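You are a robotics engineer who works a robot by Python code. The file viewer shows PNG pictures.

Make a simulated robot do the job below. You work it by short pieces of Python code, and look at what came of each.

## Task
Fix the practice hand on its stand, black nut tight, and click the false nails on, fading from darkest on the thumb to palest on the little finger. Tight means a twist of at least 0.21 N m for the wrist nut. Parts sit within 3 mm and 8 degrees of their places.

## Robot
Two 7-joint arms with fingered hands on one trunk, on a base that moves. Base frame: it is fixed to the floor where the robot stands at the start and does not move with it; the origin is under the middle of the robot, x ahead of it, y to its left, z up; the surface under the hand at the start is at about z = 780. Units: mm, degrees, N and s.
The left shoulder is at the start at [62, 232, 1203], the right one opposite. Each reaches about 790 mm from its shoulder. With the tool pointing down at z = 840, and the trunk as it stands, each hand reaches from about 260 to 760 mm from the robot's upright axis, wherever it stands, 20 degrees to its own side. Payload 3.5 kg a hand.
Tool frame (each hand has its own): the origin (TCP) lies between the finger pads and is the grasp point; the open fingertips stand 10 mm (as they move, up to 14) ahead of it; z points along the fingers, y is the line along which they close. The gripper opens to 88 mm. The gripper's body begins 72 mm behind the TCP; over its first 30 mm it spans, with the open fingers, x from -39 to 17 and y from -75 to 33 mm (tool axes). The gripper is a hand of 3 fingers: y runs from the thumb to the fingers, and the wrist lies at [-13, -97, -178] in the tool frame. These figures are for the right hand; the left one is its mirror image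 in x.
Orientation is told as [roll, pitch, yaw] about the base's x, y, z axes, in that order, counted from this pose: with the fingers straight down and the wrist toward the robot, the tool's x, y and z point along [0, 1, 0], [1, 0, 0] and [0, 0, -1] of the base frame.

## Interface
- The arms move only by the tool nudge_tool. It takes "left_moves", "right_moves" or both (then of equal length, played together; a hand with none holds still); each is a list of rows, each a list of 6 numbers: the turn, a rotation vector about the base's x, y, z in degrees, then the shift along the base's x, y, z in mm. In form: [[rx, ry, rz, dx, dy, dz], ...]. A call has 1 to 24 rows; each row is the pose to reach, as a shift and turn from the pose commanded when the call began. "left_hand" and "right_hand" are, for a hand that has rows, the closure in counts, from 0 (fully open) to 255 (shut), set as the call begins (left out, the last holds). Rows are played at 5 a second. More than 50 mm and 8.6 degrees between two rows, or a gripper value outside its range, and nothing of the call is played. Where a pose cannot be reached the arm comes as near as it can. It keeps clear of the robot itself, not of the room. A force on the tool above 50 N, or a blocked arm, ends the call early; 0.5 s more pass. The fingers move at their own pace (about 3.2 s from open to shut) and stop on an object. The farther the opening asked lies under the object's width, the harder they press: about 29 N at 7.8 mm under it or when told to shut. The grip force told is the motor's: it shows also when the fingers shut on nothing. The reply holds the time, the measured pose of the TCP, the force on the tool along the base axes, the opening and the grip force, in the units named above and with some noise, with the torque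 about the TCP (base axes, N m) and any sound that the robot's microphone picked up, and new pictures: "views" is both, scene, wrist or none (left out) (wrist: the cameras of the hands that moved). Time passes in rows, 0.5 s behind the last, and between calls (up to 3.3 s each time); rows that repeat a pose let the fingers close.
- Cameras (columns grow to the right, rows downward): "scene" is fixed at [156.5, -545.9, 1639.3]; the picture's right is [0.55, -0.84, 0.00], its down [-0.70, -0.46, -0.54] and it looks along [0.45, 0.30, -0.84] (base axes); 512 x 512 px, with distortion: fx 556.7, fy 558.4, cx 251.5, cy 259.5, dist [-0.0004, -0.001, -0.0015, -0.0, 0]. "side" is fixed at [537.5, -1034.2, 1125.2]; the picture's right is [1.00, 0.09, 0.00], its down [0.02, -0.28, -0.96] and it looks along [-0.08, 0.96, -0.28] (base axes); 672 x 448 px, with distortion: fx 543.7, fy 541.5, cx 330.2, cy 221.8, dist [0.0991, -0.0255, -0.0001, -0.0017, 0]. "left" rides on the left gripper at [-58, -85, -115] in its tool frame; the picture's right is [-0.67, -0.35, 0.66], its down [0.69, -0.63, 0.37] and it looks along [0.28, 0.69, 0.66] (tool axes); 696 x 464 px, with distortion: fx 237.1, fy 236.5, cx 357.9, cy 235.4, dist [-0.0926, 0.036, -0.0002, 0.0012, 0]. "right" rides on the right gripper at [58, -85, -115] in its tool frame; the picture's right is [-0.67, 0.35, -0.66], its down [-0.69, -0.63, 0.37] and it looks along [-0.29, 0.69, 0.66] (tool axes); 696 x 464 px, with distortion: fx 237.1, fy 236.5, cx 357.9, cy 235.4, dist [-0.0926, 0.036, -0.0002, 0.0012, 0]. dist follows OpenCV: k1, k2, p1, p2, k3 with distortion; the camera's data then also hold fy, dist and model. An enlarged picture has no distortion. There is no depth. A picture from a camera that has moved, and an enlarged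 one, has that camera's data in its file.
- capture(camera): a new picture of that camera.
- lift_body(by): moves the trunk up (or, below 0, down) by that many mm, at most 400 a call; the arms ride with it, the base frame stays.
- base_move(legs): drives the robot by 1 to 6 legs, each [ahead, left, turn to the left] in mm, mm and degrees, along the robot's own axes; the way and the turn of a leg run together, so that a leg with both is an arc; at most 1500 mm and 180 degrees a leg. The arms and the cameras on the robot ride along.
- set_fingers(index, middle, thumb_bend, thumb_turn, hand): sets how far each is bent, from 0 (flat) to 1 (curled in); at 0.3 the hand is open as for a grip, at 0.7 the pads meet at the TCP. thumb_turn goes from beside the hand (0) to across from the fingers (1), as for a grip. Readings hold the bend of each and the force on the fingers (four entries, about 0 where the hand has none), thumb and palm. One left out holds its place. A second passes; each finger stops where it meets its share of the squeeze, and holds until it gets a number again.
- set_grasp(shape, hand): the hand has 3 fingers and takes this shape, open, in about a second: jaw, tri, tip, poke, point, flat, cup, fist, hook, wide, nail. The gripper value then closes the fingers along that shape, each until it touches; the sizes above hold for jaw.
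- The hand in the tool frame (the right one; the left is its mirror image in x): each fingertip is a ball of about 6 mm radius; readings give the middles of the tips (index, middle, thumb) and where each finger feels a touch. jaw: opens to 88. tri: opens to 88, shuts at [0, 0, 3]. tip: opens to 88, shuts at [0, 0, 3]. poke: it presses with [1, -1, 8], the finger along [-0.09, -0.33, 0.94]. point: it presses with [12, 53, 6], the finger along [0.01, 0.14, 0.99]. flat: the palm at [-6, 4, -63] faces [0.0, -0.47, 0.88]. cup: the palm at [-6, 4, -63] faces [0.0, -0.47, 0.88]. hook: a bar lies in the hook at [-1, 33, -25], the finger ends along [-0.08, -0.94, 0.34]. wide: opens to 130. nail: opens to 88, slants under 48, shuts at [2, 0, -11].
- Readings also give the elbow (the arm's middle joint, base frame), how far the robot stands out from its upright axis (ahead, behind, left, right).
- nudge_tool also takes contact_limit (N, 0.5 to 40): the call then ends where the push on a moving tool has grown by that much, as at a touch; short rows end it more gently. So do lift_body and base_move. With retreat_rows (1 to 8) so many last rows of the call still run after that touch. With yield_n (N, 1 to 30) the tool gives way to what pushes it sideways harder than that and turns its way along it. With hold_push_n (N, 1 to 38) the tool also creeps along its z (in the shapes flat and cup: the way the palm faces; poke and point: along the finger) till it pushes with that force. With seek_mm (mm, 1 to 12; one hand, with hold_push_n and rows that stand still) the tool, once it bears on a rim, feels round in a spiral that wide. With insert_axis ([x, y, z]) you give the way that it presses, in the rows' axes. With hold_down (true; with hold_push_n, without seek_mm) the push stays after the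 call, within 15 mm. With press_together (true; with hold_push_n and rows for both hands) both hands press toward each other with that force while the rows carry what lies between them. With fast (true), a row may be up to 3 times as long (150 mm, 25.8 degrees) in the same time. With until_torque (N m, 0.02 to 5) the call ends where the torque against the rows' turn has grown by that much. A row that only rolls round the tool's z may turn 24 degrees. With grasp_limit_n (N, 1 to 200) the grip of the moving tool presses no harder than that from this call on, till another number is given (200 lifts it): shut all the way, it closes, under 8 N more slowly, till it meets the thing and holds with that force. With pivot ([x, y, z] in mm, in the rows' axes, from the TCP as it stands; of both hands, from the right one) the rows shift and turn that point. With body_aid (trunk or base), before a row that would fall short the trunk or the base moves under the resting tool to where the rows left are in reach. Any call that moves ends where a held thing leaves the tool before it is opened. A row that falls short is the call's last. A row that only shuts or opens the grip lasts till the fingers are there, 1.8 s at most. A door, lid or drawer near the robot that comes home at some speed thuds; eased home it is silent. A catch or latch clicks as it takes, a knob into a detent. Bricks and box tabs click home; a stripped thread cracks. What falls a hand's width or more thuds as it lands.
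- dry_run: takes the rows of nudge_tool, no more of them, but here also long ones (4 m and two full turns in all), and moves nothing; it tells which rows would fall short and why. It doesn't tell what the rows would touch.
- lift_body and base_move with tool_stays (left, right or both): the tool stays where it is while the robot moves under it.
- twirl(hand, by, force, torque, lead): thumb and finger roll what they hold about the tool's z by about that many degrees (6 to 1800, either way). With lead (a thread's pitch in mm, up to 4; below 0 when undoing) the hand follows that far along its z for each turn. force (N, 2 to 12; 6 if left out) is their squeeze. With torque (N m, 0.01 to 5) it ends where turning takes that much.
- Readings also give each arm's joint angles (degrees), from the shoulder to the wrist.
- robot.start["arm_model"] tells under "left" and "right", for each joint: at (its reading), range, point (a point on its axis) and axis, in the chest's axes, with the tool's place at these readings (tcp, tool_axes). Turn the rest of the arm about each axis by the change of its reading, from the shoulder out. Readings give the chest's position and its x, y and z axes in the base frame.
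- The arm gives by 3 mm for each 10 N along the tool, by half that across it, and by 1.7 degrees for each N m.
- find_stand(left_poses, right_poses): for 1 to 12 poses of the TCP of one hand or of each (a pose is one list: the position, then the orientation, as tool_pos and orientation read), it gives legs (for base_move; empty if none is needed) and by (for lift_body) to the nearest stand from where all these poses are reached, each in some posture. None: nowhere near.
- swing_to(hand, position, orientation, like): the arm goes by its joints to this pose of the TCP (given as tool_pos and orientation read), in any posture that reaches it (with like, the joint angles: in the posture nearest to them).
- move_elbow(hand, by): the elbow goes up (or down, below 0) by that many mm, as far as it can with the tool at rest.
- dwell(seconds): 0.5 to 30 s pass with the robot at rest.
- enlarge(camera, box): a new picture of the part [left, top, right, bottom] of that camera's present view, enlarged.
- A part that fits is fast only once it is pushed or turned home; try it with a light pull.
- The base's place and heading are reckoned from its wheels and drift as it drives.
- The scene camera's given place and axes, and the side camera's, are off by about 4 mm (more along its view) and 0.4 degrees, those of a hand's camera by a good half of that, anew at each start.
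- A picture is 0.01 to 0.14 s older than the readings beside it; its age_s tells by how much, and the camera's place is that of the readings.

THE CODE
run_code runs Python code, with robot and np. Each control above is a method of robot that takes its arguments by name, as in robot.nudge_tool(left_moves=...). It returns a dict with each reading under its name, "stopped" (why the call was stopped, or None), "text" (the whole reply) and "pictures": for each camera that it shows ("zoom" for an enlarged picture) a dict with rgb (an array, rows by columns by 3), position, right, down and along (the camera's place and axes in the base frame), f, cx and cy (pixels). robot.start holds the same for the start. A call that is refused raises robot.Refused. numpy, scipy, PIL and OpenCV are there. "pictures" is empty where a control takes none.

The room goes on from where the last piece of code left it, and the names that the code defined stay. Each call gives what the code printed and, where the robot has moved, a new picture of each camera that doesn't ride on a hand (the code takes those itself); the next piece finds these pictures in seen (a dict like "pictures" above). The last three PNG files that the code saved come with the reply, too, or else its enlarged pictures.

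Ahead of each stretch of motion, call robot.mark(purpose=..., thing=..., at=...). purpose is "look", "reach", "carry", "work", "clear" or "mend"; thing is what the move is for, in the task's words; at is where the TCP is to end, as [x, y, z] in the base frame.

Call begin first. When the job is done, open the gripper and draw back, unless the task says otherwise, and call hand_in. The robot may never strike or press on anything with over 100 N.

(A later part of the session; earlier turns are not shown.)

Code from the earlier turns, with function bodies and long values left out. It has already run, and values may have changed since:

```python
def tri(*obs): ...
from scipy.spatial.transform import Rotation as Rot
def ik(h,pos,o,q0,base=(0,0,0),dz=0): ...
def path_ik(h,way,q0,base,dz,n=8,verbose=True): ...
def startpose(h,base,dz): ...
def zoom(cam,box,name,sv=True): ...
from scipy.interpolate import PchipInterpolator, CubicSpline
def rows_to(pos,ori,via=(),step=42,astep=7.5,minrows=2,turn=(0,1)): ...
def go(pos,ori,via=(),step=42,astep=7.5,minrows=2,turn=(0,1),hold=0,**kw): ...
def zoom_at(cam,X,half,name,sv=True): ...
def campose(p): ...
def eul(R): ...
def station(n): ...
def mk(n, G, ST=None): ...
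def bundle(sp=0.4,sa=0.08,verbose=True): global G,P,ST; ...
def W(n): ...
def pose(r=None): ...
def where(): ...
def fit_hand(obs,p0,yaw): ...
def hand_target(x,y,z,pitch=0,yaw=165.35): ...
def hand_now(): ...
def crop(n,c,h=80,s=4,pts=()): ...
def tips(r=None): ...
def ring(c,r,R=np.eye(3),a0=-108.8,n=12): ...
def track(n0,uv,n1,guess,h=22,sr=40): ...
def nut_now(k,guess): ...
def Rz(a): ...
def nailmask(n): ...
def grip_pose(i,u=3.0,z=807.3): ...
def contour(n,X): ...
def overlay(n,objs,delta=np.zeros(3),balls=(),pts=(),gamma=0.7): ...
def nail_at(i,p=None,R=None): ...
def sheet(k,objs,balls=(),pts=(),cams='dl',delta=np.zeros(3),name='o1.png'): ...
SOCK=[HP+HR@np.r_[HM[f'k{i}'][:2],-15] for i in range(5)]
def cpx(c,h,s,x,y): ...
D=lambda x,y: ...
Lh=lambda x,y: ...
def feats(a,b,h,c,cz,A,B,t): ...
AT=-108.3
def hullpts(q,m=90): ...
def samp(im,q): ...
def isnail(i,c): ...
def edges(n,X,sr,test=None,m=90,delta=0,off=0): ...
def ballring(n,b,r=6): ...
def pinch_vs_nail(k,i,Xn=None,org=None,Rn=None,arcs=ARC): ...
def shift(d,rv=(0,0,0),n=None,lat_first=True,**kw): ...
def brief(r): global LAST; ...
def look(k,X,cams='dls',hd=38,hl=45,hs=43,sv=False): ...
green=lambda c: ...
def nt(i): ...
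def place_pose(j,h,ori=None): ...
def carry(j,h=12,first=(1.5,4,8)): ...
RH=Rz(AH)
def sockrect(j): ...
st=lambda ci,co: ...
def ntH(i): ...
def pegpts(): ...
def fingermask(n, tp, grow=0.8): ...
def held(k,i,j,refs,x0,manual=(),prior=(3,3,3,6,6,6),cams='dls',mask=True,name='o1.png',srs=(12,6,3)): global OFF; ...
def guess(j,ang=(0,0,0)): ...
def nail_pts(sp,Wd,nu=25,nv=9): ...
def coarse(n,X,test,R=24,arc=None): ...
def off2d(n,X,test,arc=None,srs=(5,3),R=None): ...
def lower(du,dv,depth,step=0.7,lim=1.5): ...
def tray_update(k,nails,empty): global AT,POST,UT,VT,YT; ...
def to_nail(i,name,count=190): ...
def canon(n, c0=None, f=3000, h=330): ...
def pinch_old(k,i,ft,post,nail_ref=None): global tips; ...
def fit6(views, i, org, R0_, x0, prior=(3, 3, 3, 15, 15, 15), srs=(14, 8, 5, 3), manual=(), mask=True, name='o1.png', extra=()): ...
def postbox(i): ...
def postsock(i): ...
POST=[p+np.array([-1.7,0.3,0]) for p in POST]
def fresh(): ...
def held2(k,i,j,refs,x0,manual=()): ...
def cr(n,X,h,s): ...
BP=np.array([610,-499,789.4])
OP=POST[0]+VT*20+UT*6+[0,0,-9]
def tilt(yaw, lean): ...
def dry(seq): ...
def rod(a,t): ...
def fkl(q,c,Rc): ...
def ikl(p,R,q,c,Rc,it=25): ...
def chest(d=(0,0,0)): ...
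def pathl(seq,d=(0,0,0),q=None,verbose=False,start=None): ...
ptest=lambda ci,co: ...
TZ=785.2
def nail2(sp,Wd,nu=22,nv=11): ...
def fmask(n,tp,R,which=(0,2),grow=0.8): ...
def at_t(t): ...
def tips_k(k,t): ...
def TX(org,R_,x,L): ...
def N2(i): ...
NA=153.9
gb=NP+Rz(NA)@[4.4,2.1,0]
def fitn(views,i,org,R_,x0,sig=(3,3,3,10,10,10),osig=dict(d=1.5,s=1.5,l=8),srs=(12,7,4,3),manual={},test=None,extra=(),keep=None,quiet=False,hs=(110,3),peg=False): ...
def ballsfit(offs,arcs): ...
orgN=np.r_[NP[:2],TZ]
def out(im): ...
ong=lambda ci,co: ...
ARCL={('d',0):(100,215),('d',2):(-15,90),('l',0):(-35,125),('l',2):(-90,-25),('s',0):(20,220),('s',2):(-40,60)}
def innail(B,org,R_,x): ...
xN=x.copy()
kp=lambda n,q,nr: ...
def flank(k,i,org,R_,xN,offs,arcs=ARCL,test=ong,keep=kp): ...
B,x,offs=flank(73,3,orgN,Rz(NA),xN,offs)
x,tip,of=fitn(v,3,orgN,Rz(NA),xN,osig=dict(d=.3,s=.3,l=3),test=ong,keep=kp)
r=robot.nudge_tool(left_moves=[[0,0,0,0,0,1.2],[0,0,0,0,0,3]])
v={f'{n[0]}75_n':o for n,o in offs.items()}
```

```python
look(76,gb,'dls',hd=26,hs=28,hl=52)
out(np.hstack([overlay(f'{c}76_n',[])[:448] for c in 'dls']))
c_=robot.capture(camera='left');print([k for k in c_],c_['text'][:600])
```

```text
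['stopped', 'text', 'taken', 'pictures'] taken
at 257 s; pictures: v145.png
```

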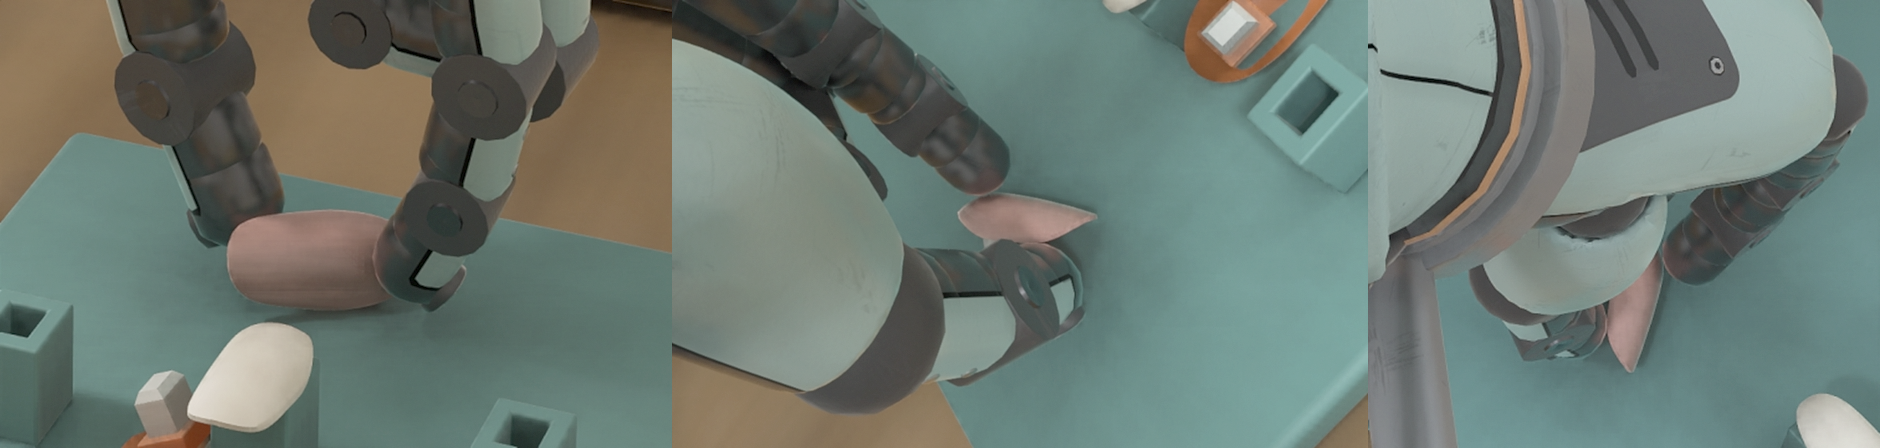

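```python
p0,_=pose();robot.mark(purpose='mend',thing='pink false nail',at=(p0+[0,0,16]).round(1).tolist())
r=robot.nudge_tool(left_moves=[[0,0,0,0,0,z] for z in(0.3,1,4,10,16)],left_hand=160);brief(r)
r=robot.set_grasp(shape='nail',hand='left');brief(r);p,_=where()
look(77,gb+[0,0,8],'dls',hd=45,hs=45,hl=90)
out(np.hstack([overlay(f'{c}77_n',[])[:448] for c in 'dls']))
look(78,gb,'dls',hd=26,hs=28,hl=52)
out(np.hstack([overlay(f'{c}78_n',[])[:448] for c in 'dls']))
```

```text
t: 259.1 | tool_pos: [537.7, -451.8, 819.4] | orientation: [-0.1, -0.8, -26.1] | wrist_force: [0.7, 0.5, -0.2] | ft_torque: [0.02, -0.04, 0.0] | finger_gap: 28.6 | gripper_force: 0.1 | finger forces: [0.0, 0.1, 0.1, 0.0, 0.0, 0.1] | fingertips: [[0.2, 22.2, 3.9], [7.4, -2.5, -40.0], [-0.4, -21.9, 3.6]] | joint angles: [105.4, 41.6, -94.6, 112.2, 71.3, -80.7, 119.7]
t: 259.9 | tool_pos: [537.5, -452.0, 819.4] | orientation: [-0.1, -0.8, -26.2] | wrist_force: [0.2, 0.1, 0.1] | ft_torque: [0.0, 0.0, 0.03] | finger_gap: 76.8 | gripper_force: 0.0 | finger forces: [0.1, 0.0, 0.1, 0.1, 0.1, 0.0] | fingertips: [[0.0, 49.2, 2.0], [7.4, -2.5, -40.0], [0.4, -48.6, 1.8]] | joint angles: [105.4, 41.5, -94.6, 112.2, 71.3, -80.7, 119.7]
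cam-pose [ 537.96 -451.78  819.05] [ -0.16  -0.88 -26.43]
at 261 s; pictures: scene, side, v146.png, v147.png
```

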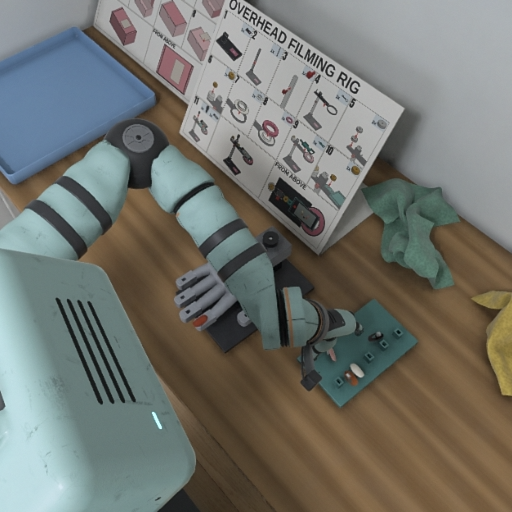

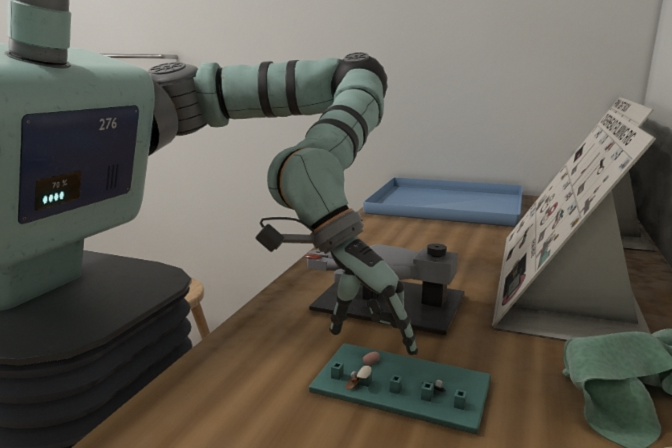

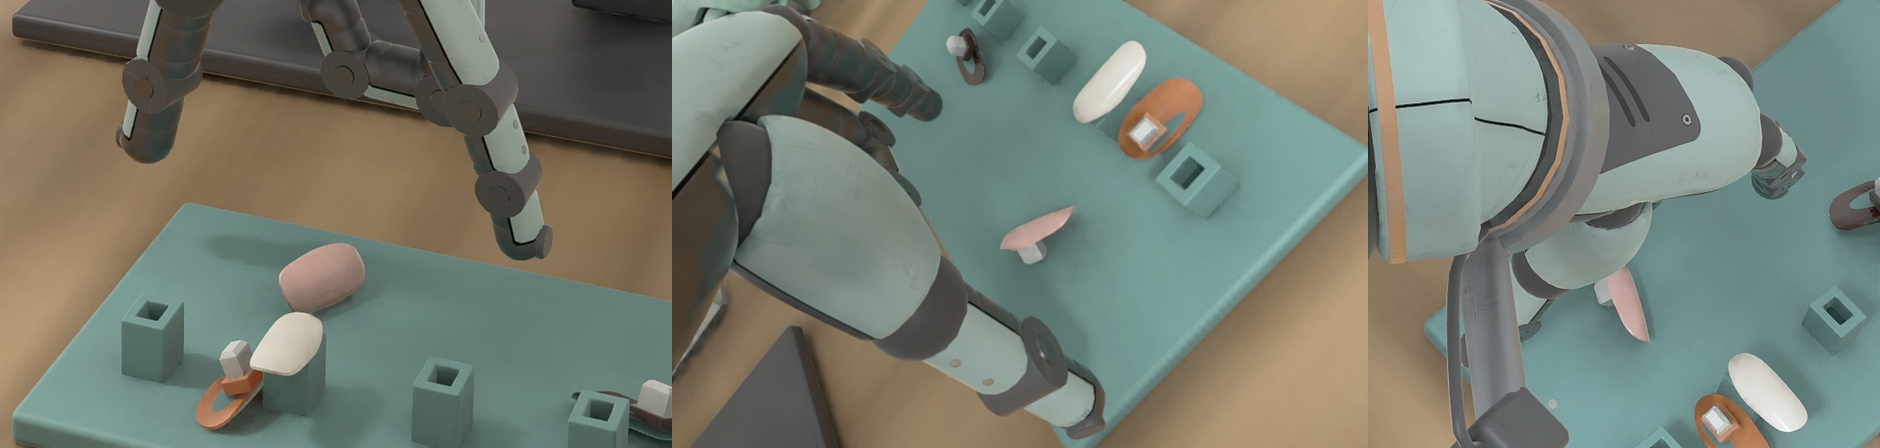

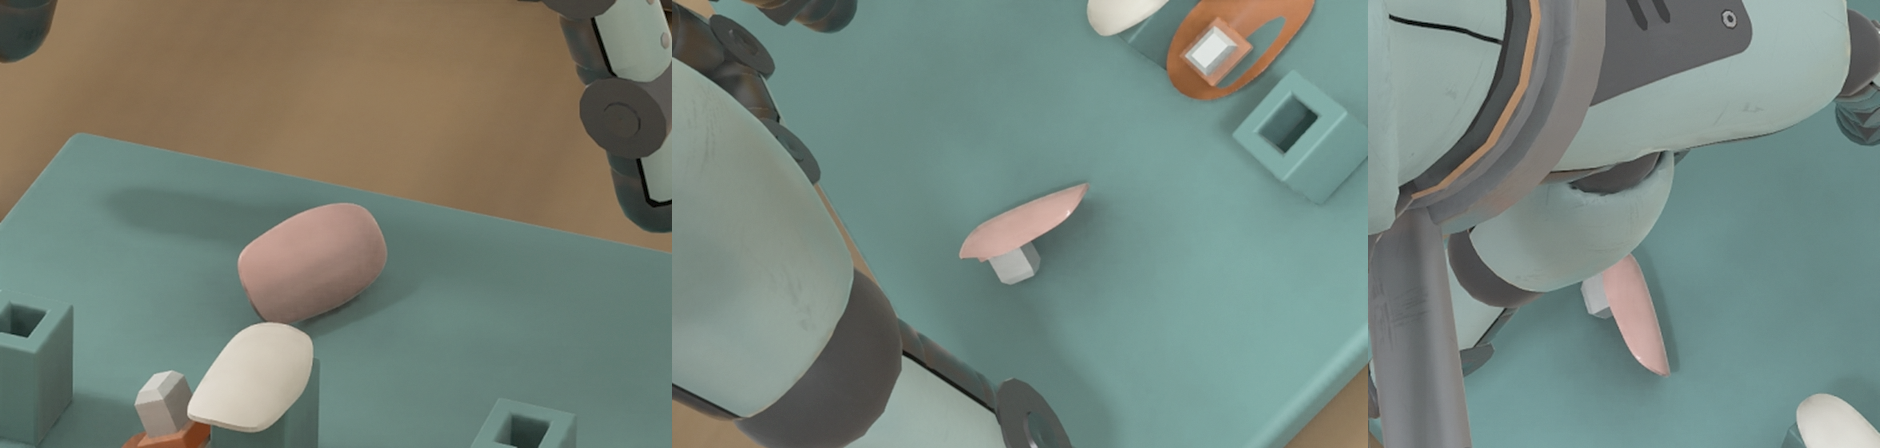

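```python
r=robot.nudge_tool(left_moves=[[0]*6],left_hand=185);brief(r);p,R=where()
look(79,tips()[[0,2]].mean(0),'dls',hd=26,hs=28,hl=52)
out(np.hstack([overlay(f'{c}79_n',[],balls=tips()[[0,2]],gamma=.5)[:448] for c in 'dls']))
out(np.hstack([cr('d79_n',tips()[j],120,4) for j in(2,0)]))
```

```text
t: 264.5 | tool_pos: [537.5, -452.0, 819.4] | orientation: [-0.1, -0.8, -26.2] | wrist_force: [-0.5, 0.2, -0.1] | mean force: [-0.02, 0.09, 0.15] | ft_torque: [-0.02, 0.01, 0.0] | finger_gap: 24.3 | gripper_force: 0.0 | finger forces: [0.0, 0.1, 0.1, 0.0, 0.0, 0.0] | fingertips: [[-1.6, 18.3, -10.7], [7.4, -2.5, -40.0], [-1.5, -19.4, -10.4]] | joint angles: [105.4, 41.5, -94.6, 112.2, 71.3, -80.7, 119.7]
cam-pose [ 537.96 -451.78  819.15] [ -0.17  -0.88 -26.43]
at 264 s; pictures: scene, side, v148.png, v149.png
```

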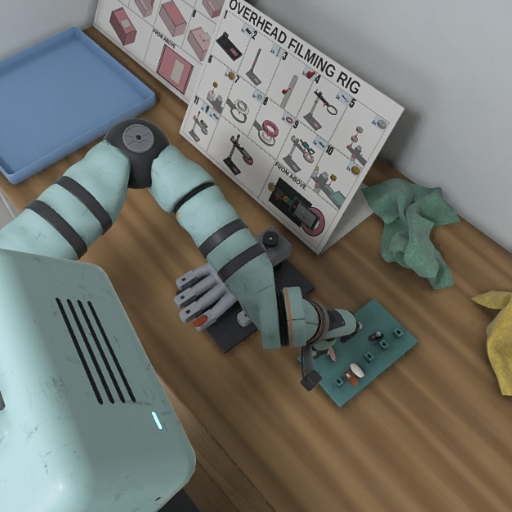

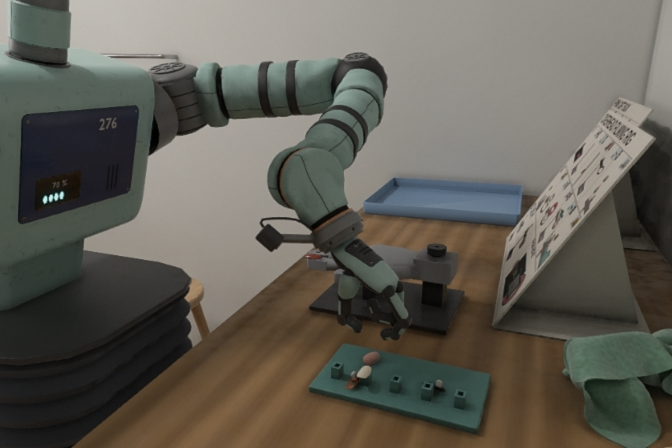

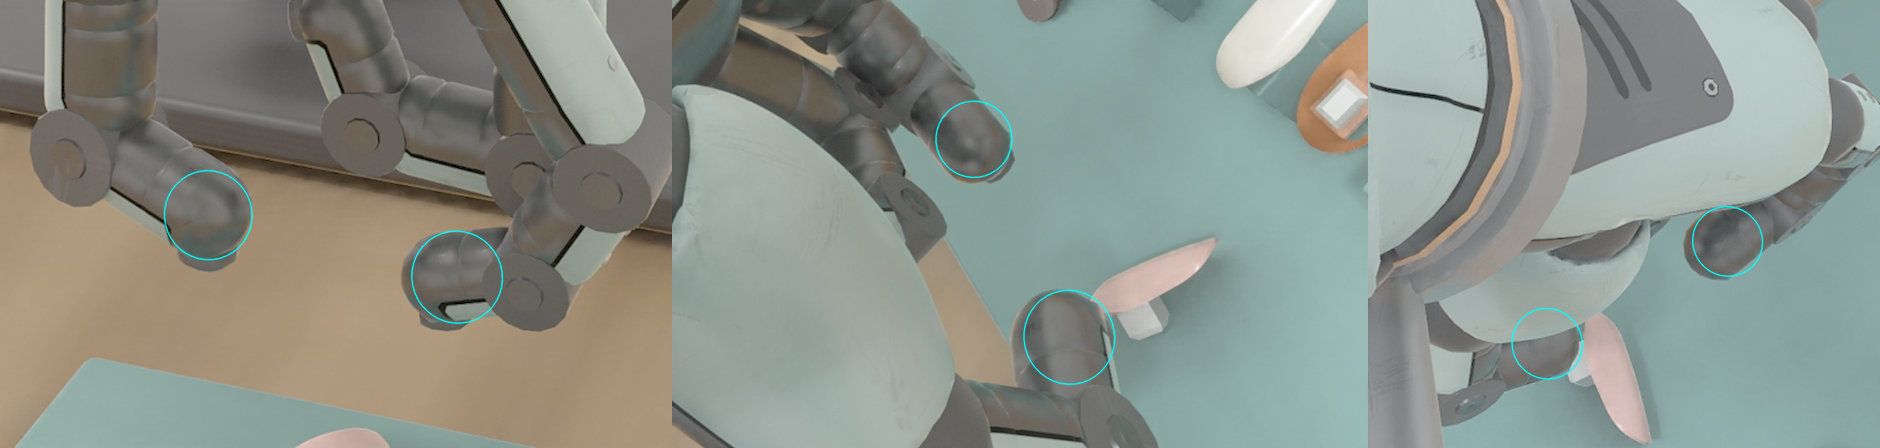

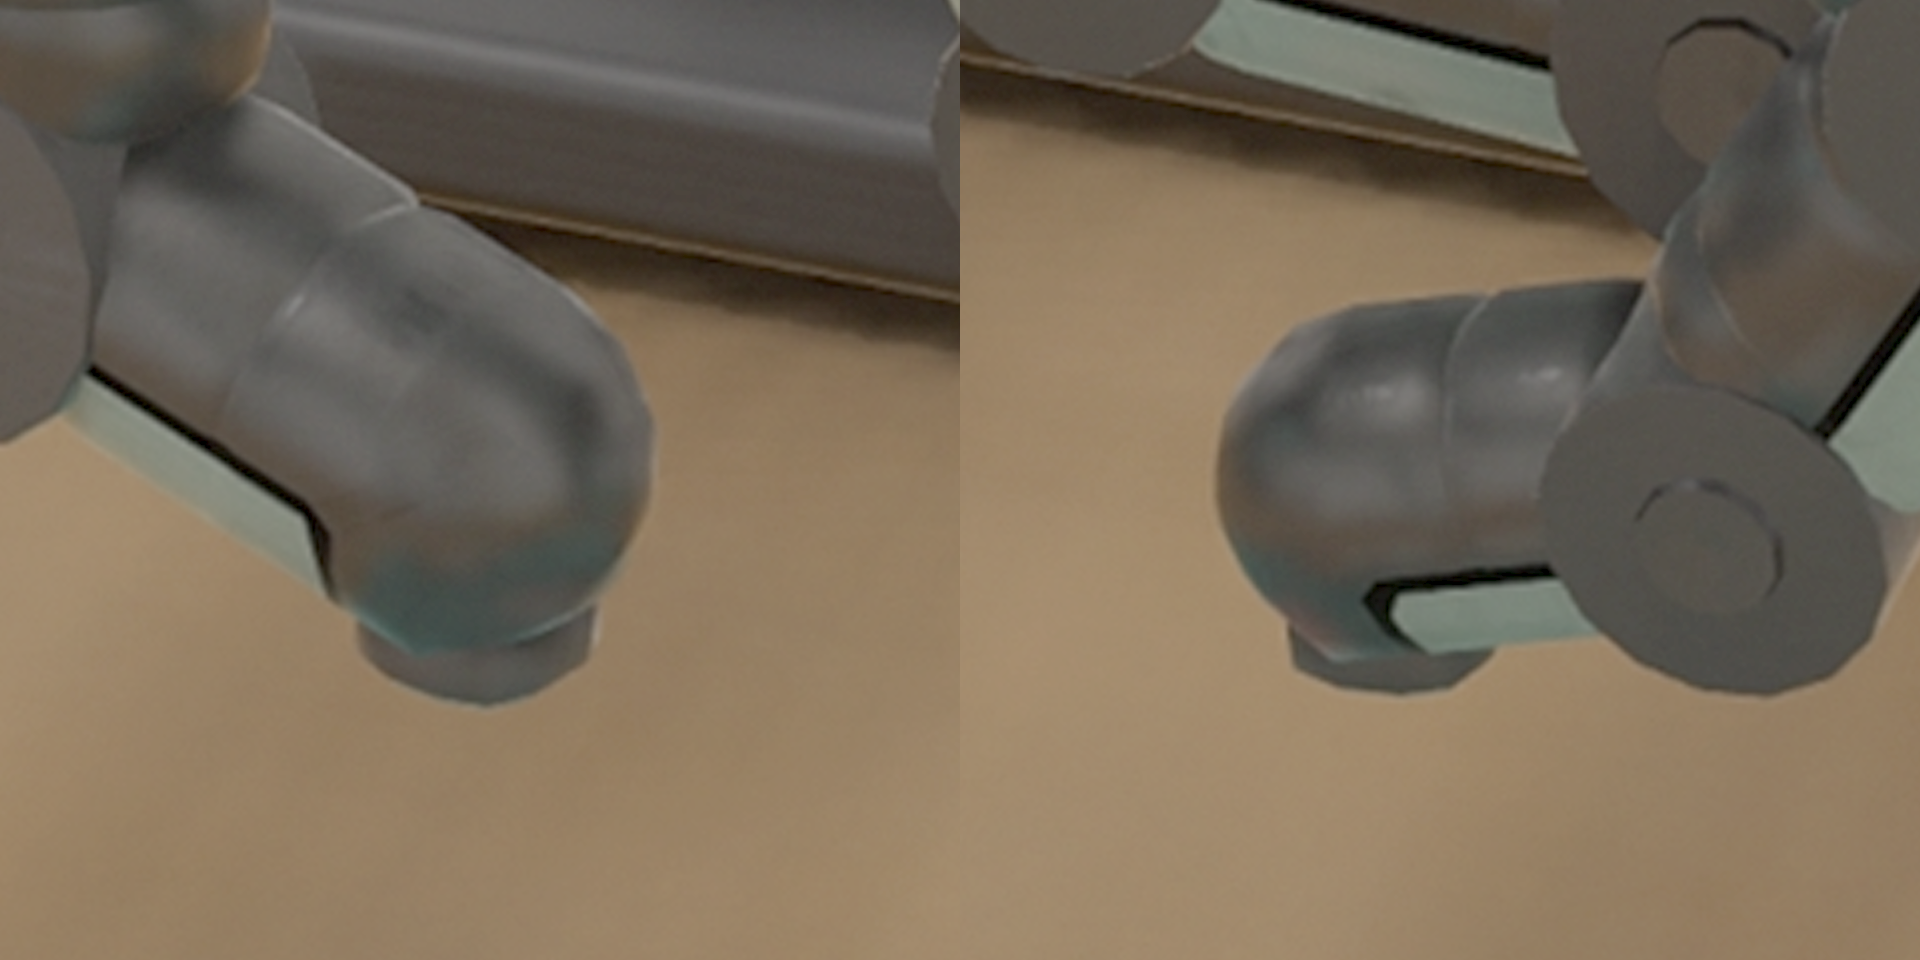

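```python
orgP=np.array([541.,-448,TZ])
for k in (79,):
    X_=tri((W(f'd78_n'),313,263),(W('s79_n'),1621-1368,378))[0];print(X_)
orgP=np.r_[(X_-Rz(245)@[4.5,1.8,0])[:2],TZ]
x,tip,of=fitn({'d78_n':[-1.7,0.8],'l79_n':[0,0],'s79_n':[1,2]},3,orgP,Rz(245),[0,0,4.4,-54,0,0],sig=(4,4,.3,3,2,20),osig=dict(d=1,s=1,l=12),test=ong,srs=(25,16,10,6,3),keep=lambda n,q,nr:(nr[:,1]<0.5) if n[0]=='d' else np.ones(len(q),bool))
NP=TX(orgP,Rz(245),x,[0,0,0])[0];NA=245+x[5];print(NP,NA)
out(np.hstack([cr('l79_n',NP+Rz(NA)@[4,0,0],90,5),cr('s79_n',NP+Rz(NA)@[4,0,0],90,5)]))
for yw in(-20,-40,-60,-80):
    print(yw);dry([(NP+[0,0,15],tilt(-70,0)),(NP+[0,0,25],tilt(yw,-25)),(NP+[0,0,0],tilt(yw,-54))])
```

```text
[ 537.1 -454.2  791.6]
nail [ -1.18   1.37   4.5  -51.98  -0.13 -18.25] peg tip [-2.66 -3.12  0.8 ] {'d78_n': (79, [-2.1, 0.8]), 'l79_n': (81, [-5.2, -2.7]), 's79_n': (86, [1.2, 1.5])}
[ 539.11 -448.87  789.7 ] 226.7474633896392
-20
every row is in reach
left fingertips at the last pose, as now bent (base frame): [[553.0, -464.0, 793.0], [526.0, -475.0, 818.0], [518.0, -452.0, 794.0]]
-40
every row is in reach
left fingertips at the last pose, as now bent (base frame): [[547.0, -468.0, 793.0], [519.0, -469.0, 818.0], [519.0, -444.0, 794.0]]
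-60
every row is in reach
left fingertips at the last pose, as now bent (base frame): [[540.0, -470.0, 793.0], [513.0, -460.0, 818.0], [522.0, -437.0, 794.0]]
-80
every row is in reach
left fingertips at the last pose, as now bent (base frame): [[533.0, -469.0, 793.0], [511.0, -451.0, 818.0], [527.0, -432.0, 794.0]]
at 264 s; pictures: scene, side, v150.png, v151.png
```

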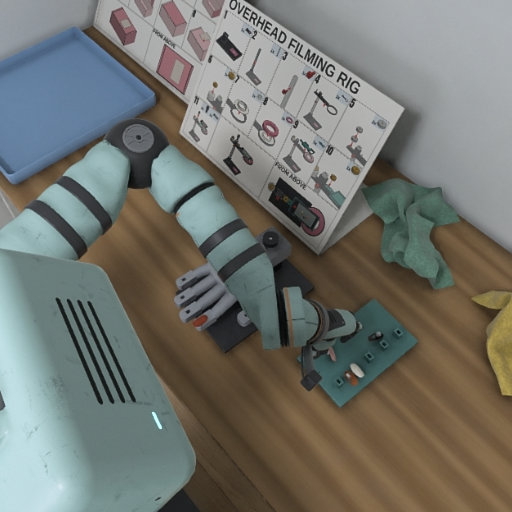

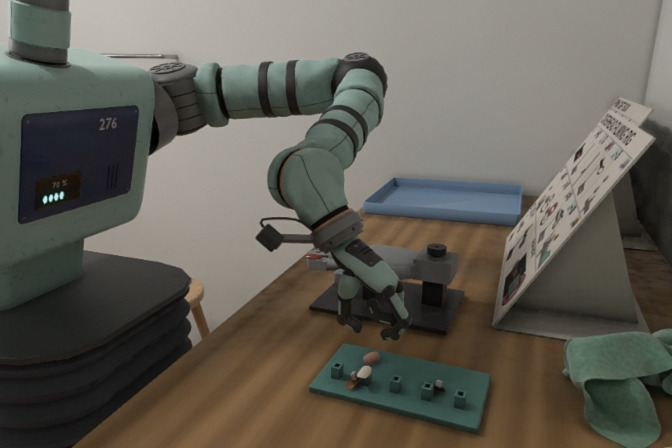

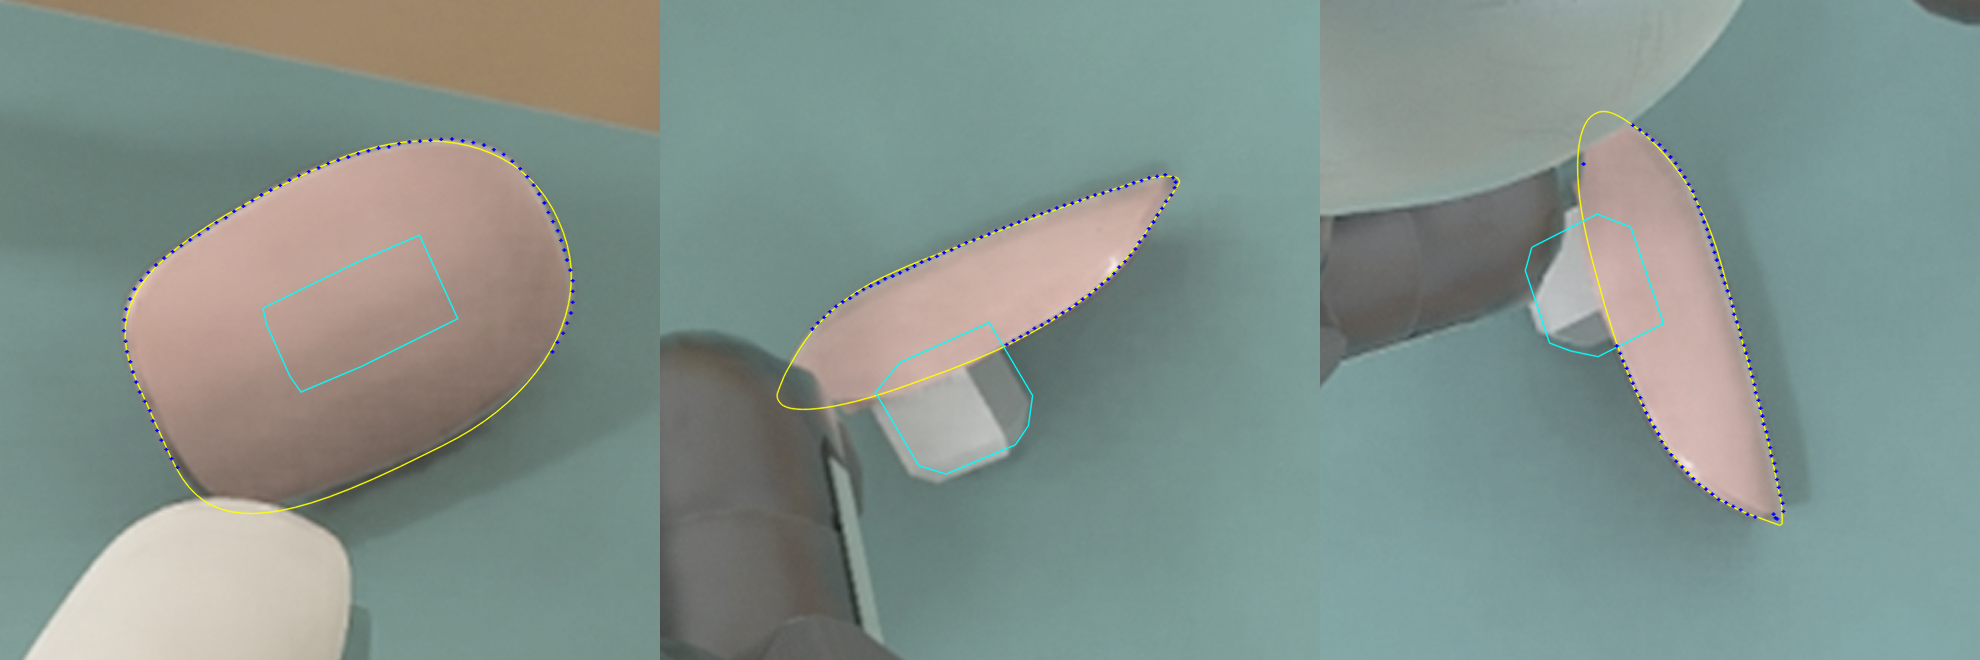

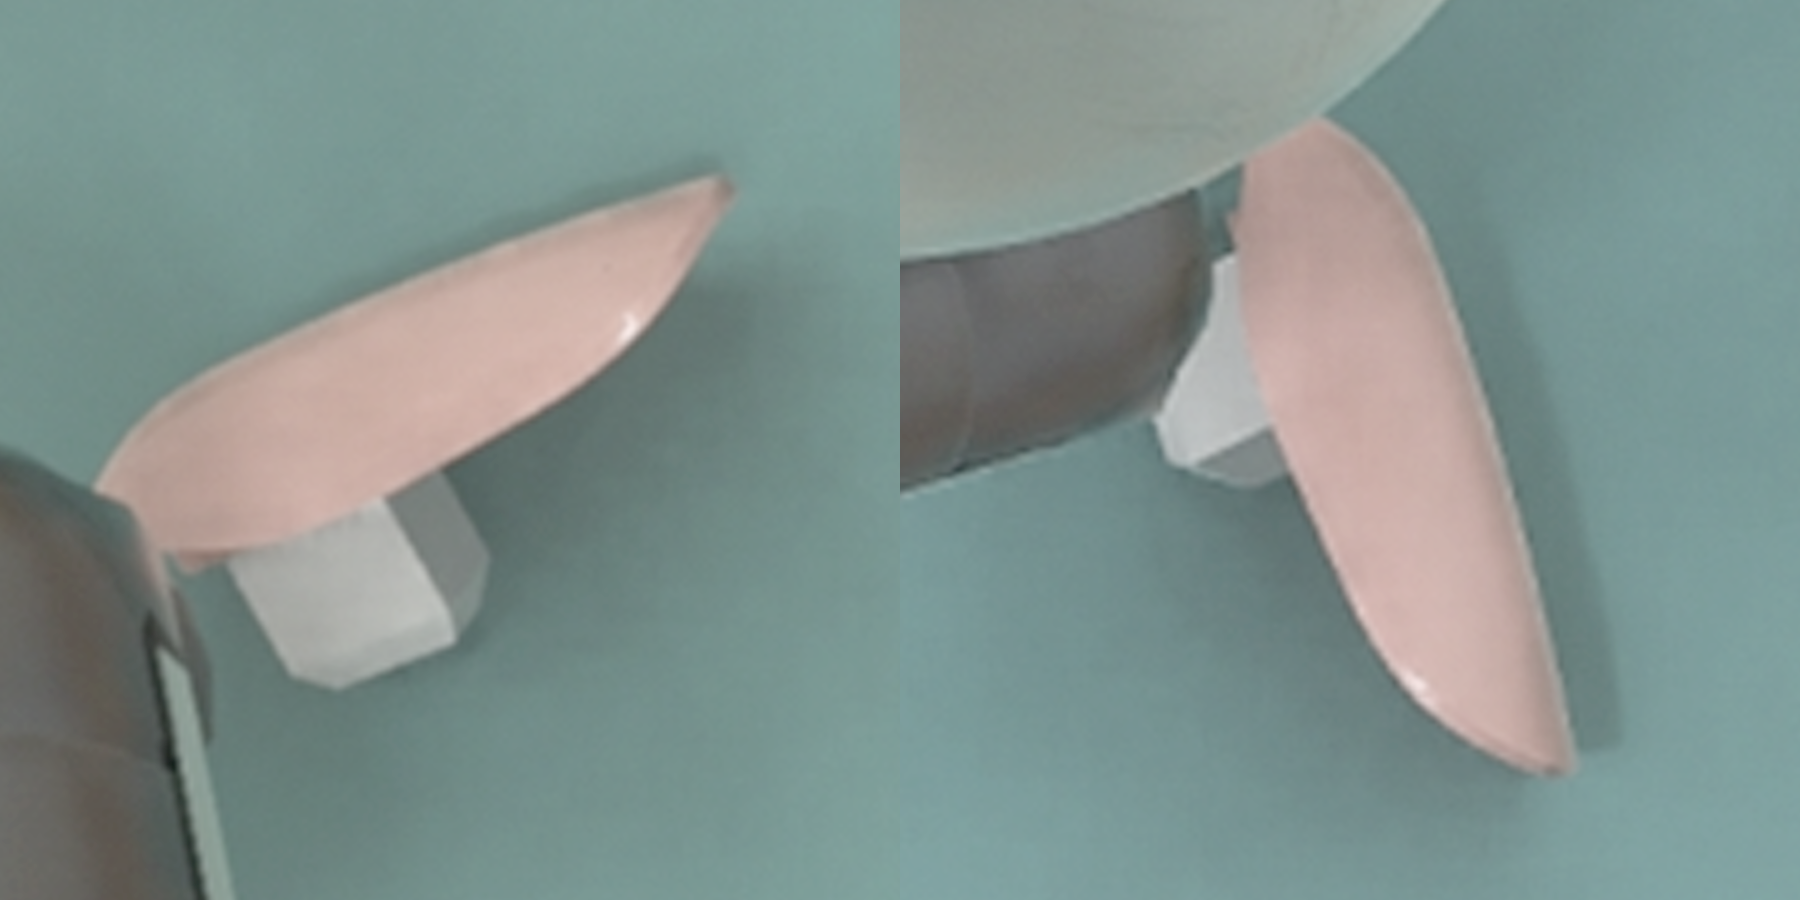

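```python
def rows_abs(poses):
    p0,R0_=pose();return [np.r_[np.degrees(Rot.from_matrix(R@R0_.T).as_rotvec()),np.array(p)-p0].round(3).tolist() for p,R in poses]
def pol(r,a,z=0): return np.array([r*np.cos(np.radians(a)),r*np.sin(np.radians(a)),z])
IB=np.array([-1.2,17.4,-8.0]);piv=np.r_[(NP+Rz(NA)@[-0.4,1.3,0])[:2],TZ+9.2]
p0,R0_=pose();b0=p0+R0_@IB;s0=piv+pol(16.2,NA+31+18)
ps=[(b0+(s0-b0)*[h,h,v],-26.4) for h,v in((.2,.1),(.55,.33),(.85,.62),(1,.86),(1,.97))]
for t in np.linspace(0,1,12)[1:]:
    e=0.5*t+0.5*(3*t*t-2*t**3);ps.append((piv+pol(16.2,NA+49+(179-NA-49)*e),-26.4-22*e))
poses=[(b-tilt(y,0)@IB,tilt(y,0)) for b,y in ps];rows=rows_abs(poses)
robot.mark(purpose='mend',thing='pink false nail',at=poses[-1][0].round(1).tolist())
tx=robot.dry_run(left_moves=rows)['text'];assert tx.startswith('every'),tx
r=robot.nudge_tool(left_moves=rows,contact_limit=3);brief(r);where()
look(80,NP+[0,0,3],'dls',hd=26,hs=28,hl=52)
out(np.hstack([overlay(f'{c}80_n',[],gamma=.6)[:448] for c in 'dls']))
```

```text
t: 268.5 | tool_pos: [516.6, -436.4, 785.7] | orientation: [0.2, -0.9, -48.1] | wrist_force: [-0.8, -0.5, 0.2] | ft_torque: [0.0, -0.03, -0.03] | finger_gap: 24.1 | gripper_force: 0.0 | finger forces: [0.1, 0.0, 0.0, 0.0, 0.0, 0.0] | fingertips: [[-1.9, 18.4, -10.9], [6.5, -2.8, -39.0], [-2.3, -18.7, -11.1]] | joint angles: [100.2, 47.2, -97.4, 116.7, 57.7, -61.8, 97.2]
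cam-pose [ 516.07 -435.88  784.82] [  0.25  -0.98 -48.18]
at 268 s; pictures: scene, side, v152.png
```

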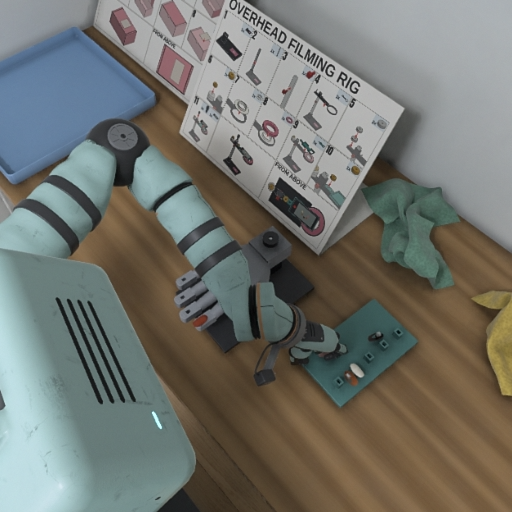

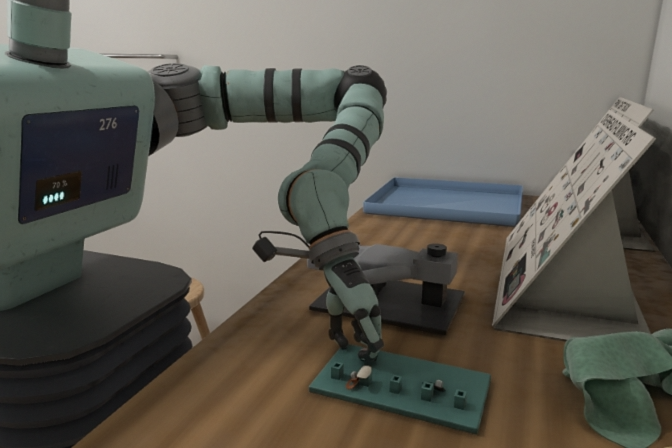

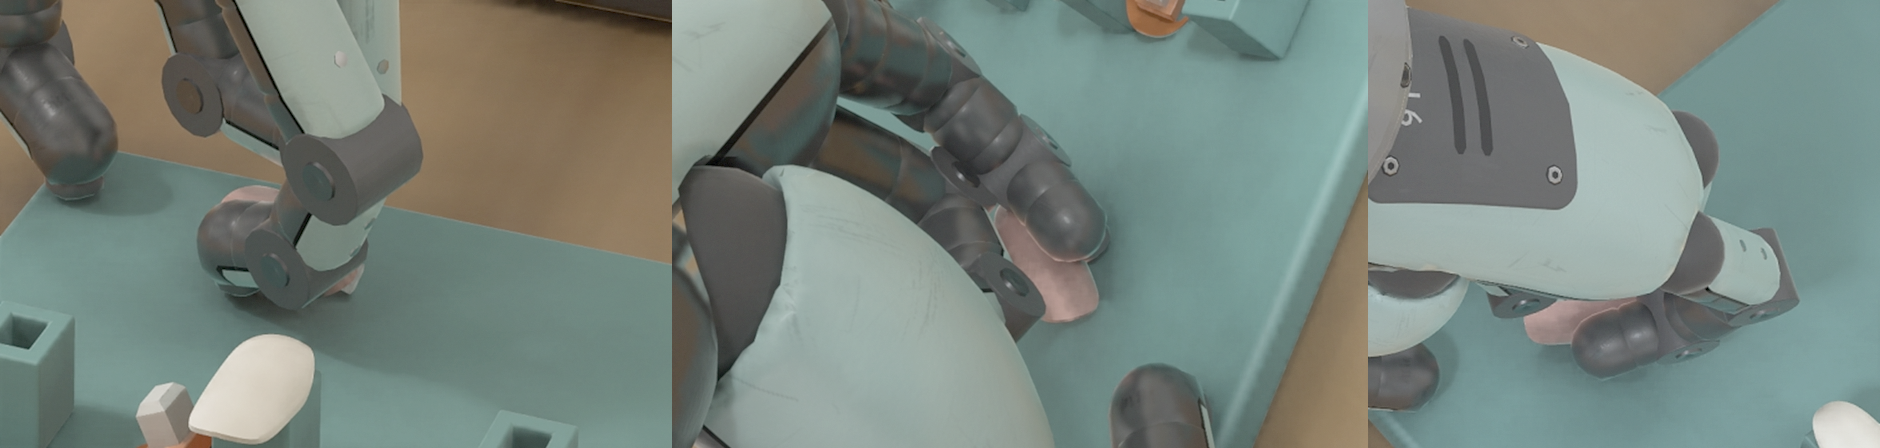

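```python
nose=tri((W('l80_n'),1070-672,320),(W('s80_n'),1526-1368,330));print(nose)
a0=130;orgP=np.r_[(nose[0]-Rz(a0)@[18,2.7,0])[:2],TZ]
x,tip,of=fitn({'d80_n':[-1.7,0.8],'l80_n':[0,0],'s80_n':[1,2]},3,orgP,Rz(a0),[0,0,4.45,-52.5,0,0],sig=(4,4,.1,1,1,20),osig=dict(d=1,s=1,l=12),srs=(20,12,8,5,3),test=lambda ci,co:(ci[...,0]>1.1*ci[...,1])&(ci[...,0]>75)&(co[...,0]<0.82*co[...,1]))
NP=TX(orgP,Rz(a0),x,[0,0,0])[0];NA=a0+x[5];print(NP,NA)
```

```text
(array([ 522.2, -435.2,  793.2]), [1.2, 1.2])
nail [ -0.12  -1.96   4.45 -52.3    0.07   4.34] peg tip [ 0.24 -6.69  0.78] {'d80_n': (0, [-1.7, 0.8]), 'l80_n': (21, [-3.2, -0.8]), 's80_n': (20, [1.0, 2.0])}
[ 537.41 -446.09  789.65] 134.3435318885703
at 268 s; pictures: v153.png
```

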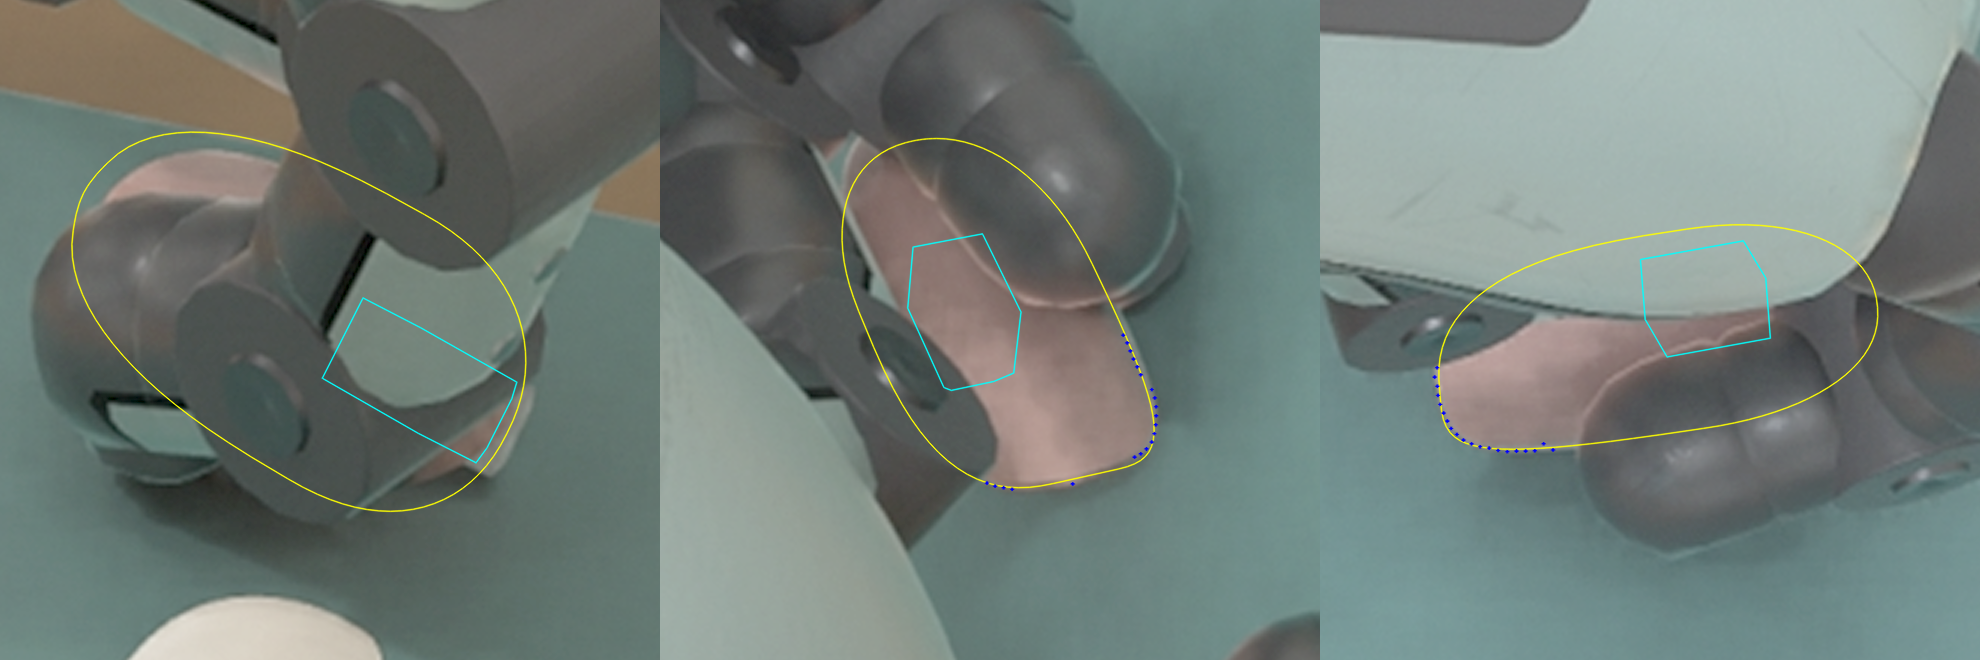

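```python
def handcaps(shape,hy):
    if shape=='nail':
        b=np.array([-1.4,0,-8.2]);I=[b+[0,hy,0],b+[0,hy+11.8,-4.3],b+[0,hy+25,-22],np.array([0,24,-68.])];T_=[b-[0,hy,0],b+[0,-hy-18,-6.5],np.array([0,-42,-52.])]
    else:
        b=np.array([0,0,5.5]);s=np.radians(42-(hy-11)*1.3);I=[b+[0,hy,0],b+[0,hy+12.5*np.sin(s),-12.5*np.cos(s)],b+[0,hy*.6+20,-32],np.array([0,24,-68.])];T_=[b-[0,hy,0],b+[0,-hy-19*np.sin(s),-19*np.cos(s)],np.array([0,-38,-48.])]
    A=np.array
    return [('i0',I[0],I[1],6),('ij',I[1]-[3,0,0],I[1]+[3,0,0],6.5),('i1',I[1],I[2],7),('ij2',I[2]-[3,0,0],I[2]+[3,0,0],7.5),('i2',I[2],I[3],9),('t0',T_[0],T_[1],6),('tj',T_[1]-[3,0,0],T_[1]+[3,0,0],7.5),('t1',T_[1],T_[2],9),
      ('m0',A([8,-3,-37.5]),A([12,8,-29]),7),('m1',A([12,8,-29]),A([17,32,-29]),8),('m2',A([17,32,-29]),A([17,24,-68]),9),
      ('thenar',A([0,-42,-66]),A([3,-40,-85]),18),('palm',A([10,10,-75]),A([12,-45,-115]),28),('wrist',A([13,-62,-135]),A([13,-97,-178]),44),('cam',A([-60,-89,-120]),A([-62,-93,-124]),20)]
def boxpts(c,R_,h,n=5):
    g=np.stack(np.meshgrid(*[np.linspace(-1,1,n)]*3),-1).reshape(-1,3);return c+(g*h)@R_.T
def obstacles(white=True,orange=True,brown=True):
    O={f'post{i}':boxpts(POST[i]-[0,0,6.7],Rz(AT),[6.35,5,6.7]) for i in range(5)}
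    if white:O['white']=POST[1]+N2(1)@Rz(AT).T
    if orange:O['orange']=boxpts(OP+[0,0,.5],Rz(AT),[8,6,5])
    if brown:O['brown']=boxpts(BP+[0,0,.5],Rz(143),[8,6,5])
    O['phand']=boxpts(np.array([545,-255,835.]),RH,[110,70,20],14);O['nut']=boxpts(np.array([627,-274,828.]),RH,[26,26,46],6);O['base']=boxpts(np.array([556,-280,782.]),RH,[98,62,5],10)
    return O
def clearance(p,R_,shape,hy,O,top=4):
    res=[]
    for nm,a,b,r_ in handcaps(shape,hy):
        a,b=p+R_@a,p+R_@b;res.append((min(a[2],b[2])-r_-TZ,nm,'tray level'))
        for on,P_ in O.items():
            t=np.clip((P_-a)@(b-a)/((b-a)@(b-a)),0,1);res.append((np.linalg.norm(P_-a-t[:,None]*(b-a),axis=1).min()-r_,nm,on))
    return [(round(float(d),1),a,b) for d,a,b in sorted(res)[:top]]
Rx=lambda a:Rot.from_euler('x',a,degrees=True).as_matrix();Ry=lambda a:Rot.from_euler('y',a,degrees=True).as_matrix()
N2T=np.array([[0,-1,0],[-1,0,0],[0,0,-1.]]);BN_=np.array([-1.6,-0.6,-8.2])
def notch_pose(NP,NR,mid=(4.6,-0.7,7.35),d=3):
    R_=NR@N2T@Rx(d);return NP+NR@np.array(mid)-R_@BN_,R_
NA=131.5;NP=np.array([537.6,-446.6,789.65]);NR=Rz(NA)@Rx(-52.5)
g,Rg=notch_pose(NP,NR);print(g,eul(Rg));O=obstacles();print(clearance(g,Rg,'nail',22,O,6))
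p0,R0_=pose();hov=g+[0,0,6]+NR[:,2]*3
m0=p0+R0_@BN_;m1=hov+Rg@BN_;rv=Rot.from_matrix(Rg@R0_.T).as_rotvec()
pts=np.array([m0,m0+pol(3,222,5),m0*.85+m1*.15+pol(3,222,13),m0*.2+m1*.8+[0,0,7],m1]);fi=PchipInterpolator([0,.12,.35,.75,1],pts)
poses=[]
for t in np.linspace(0,1,14)[1:]:
    e=0.5*t+0.5*(3*t*t-2*t**3);a_=np.clip((e-.08)/.84,0,1);R_=Rot.from_rotvec(rv*a_).as_matrix()@R0_;poses.append((fi(e)-R_@BN_,R_))
O2=dict(O,pink=NP+N2(3)@NR.T)
for p_,R_ in poses: print(clearance(p_,R_,'nail',21,O2,3))
print(robot.dry_run(left_moves=rows_abs(poses))['text'])
```

```text
[ 536.23 -441.9   790.94] [ 52.54   1.83 -46.12]
[(2.3, 'ij', 'tray level'), (2.9, 'i0', 'tray level'), (3.7, 'i2', 'white'), (4.1, 'i2', 'post2'), (4.2, 'i1', 'tray level'), (4.3, 't0', 'tray level')]
[(2.1, 'i0', 'pink'), (3.4, 't0', 'tray level'), (3.7, 'ij', 'pink')]
[(4.4, 'i0', 'pink'), (6.0, 't0', 'tray level'), (6.5, 'ij', 'pink')]
[(6.6, 'i0', 'pink'), (9.7, 't0', 'tray level'), (9.8, 'ij', 'pink')]
[(9.5, 'i0', 'pink'), (13.6, 'ij', 'pink'), (13.8, 'ij', 'white')]
[(10.7, 'i0', 'pink'), (13.7, 'ij', 'white'), (15.3, 'i1', 'white')]
[(10.3, 'i0', 'pink'), (12.5, 'ij', 'white'), (14.1, 'i1', 'white')]
[(10.0, 'i0', 'pink'), (11.5, 'ij', 'white'), (13.3, 'i1', 'white')]
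[(10.1, 'i0', 'pink'), (11.1, 'ij', 'white'), (12.9, 'i1', 'white')]
[(10.4, 'i0', 'pink'), (11.0, 'ij', 'white'), (12.6, 'i1', 'white')]
[(10.4, 'i0', 'pink'), (10.7, 'ij', 'white'), (11.8, 'i1', 'white')]
[(9.5, 'i0', 'pink'), (10.3, 'ij', 'white'), (10.3, 'ij2', 'white')]
[(8.6, 'i0', 'pink'), (9.0, 'ij2', 'white'), (9.2, 'i1', 'white')]
[(7.9, 'i0', 'pink'), (8.2, 'ij2', 'white'), (8.4, 't0', 'pink')]
every row is in reach
left fingertips at the last pose, as now bent (base frame): [[538.0, -464.0, 803.0], [512.0, -461.0, 828.0], [513.0, -438.0, 804.0]]
at 268 s; pictures: scene, side
```

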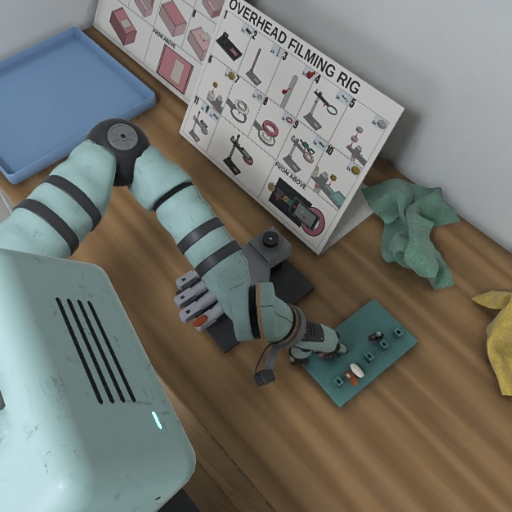

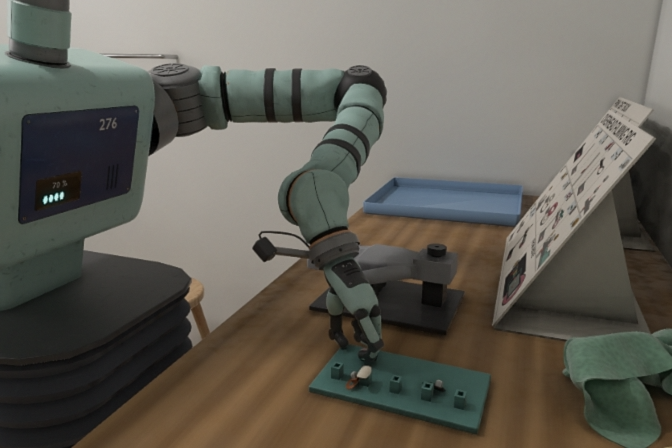

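```python
robot.mark(purpose='reach',thing='pink false nail',at=g.round(1).tolist())
r=robot.nudge_tool(left_moves=rows_abs(poses),left_hand=165,contact_limit=4);brief(r);where()
look(81,NP+NR@[4,0,4],'dls',hd=40,hs=28,hl=52)
out(np.hstack([overlay(f'{c}81_n',[NP+N2(3)@NR.T],balls=tips()[[0,2]],gamma=.6)[:448] for c in 'dls']))
```

```text
t: 271.3 | tool_pos: [534.1, -444.1, 798.9] | orientation: [52.6, 2.0, -46.2] | wrist_force: [-0.4, 0.8, 0.2] | ft_torque: [0.0, 0.0, 0.03] | finger_gap: 30.6 | gripper_force: 0.0 | finger forces: [0.0, 0.0, 0.1, 0.1, 0.1, 0.0] | fingertips: [[-1.4, 20.4, -9.7], [6.5, -2.8, -39.0], [-1.1, -21.5, -11.0]] | joint angles: [116.5, 15.0, -113.2, 103.1, 83.4, -112.0, 111.7]
cam-pose [ 532.95 -442.29  798.07] [ 52.53   2.04 -46.19]
at 271 s; pictures: scene, side, v154.png
```

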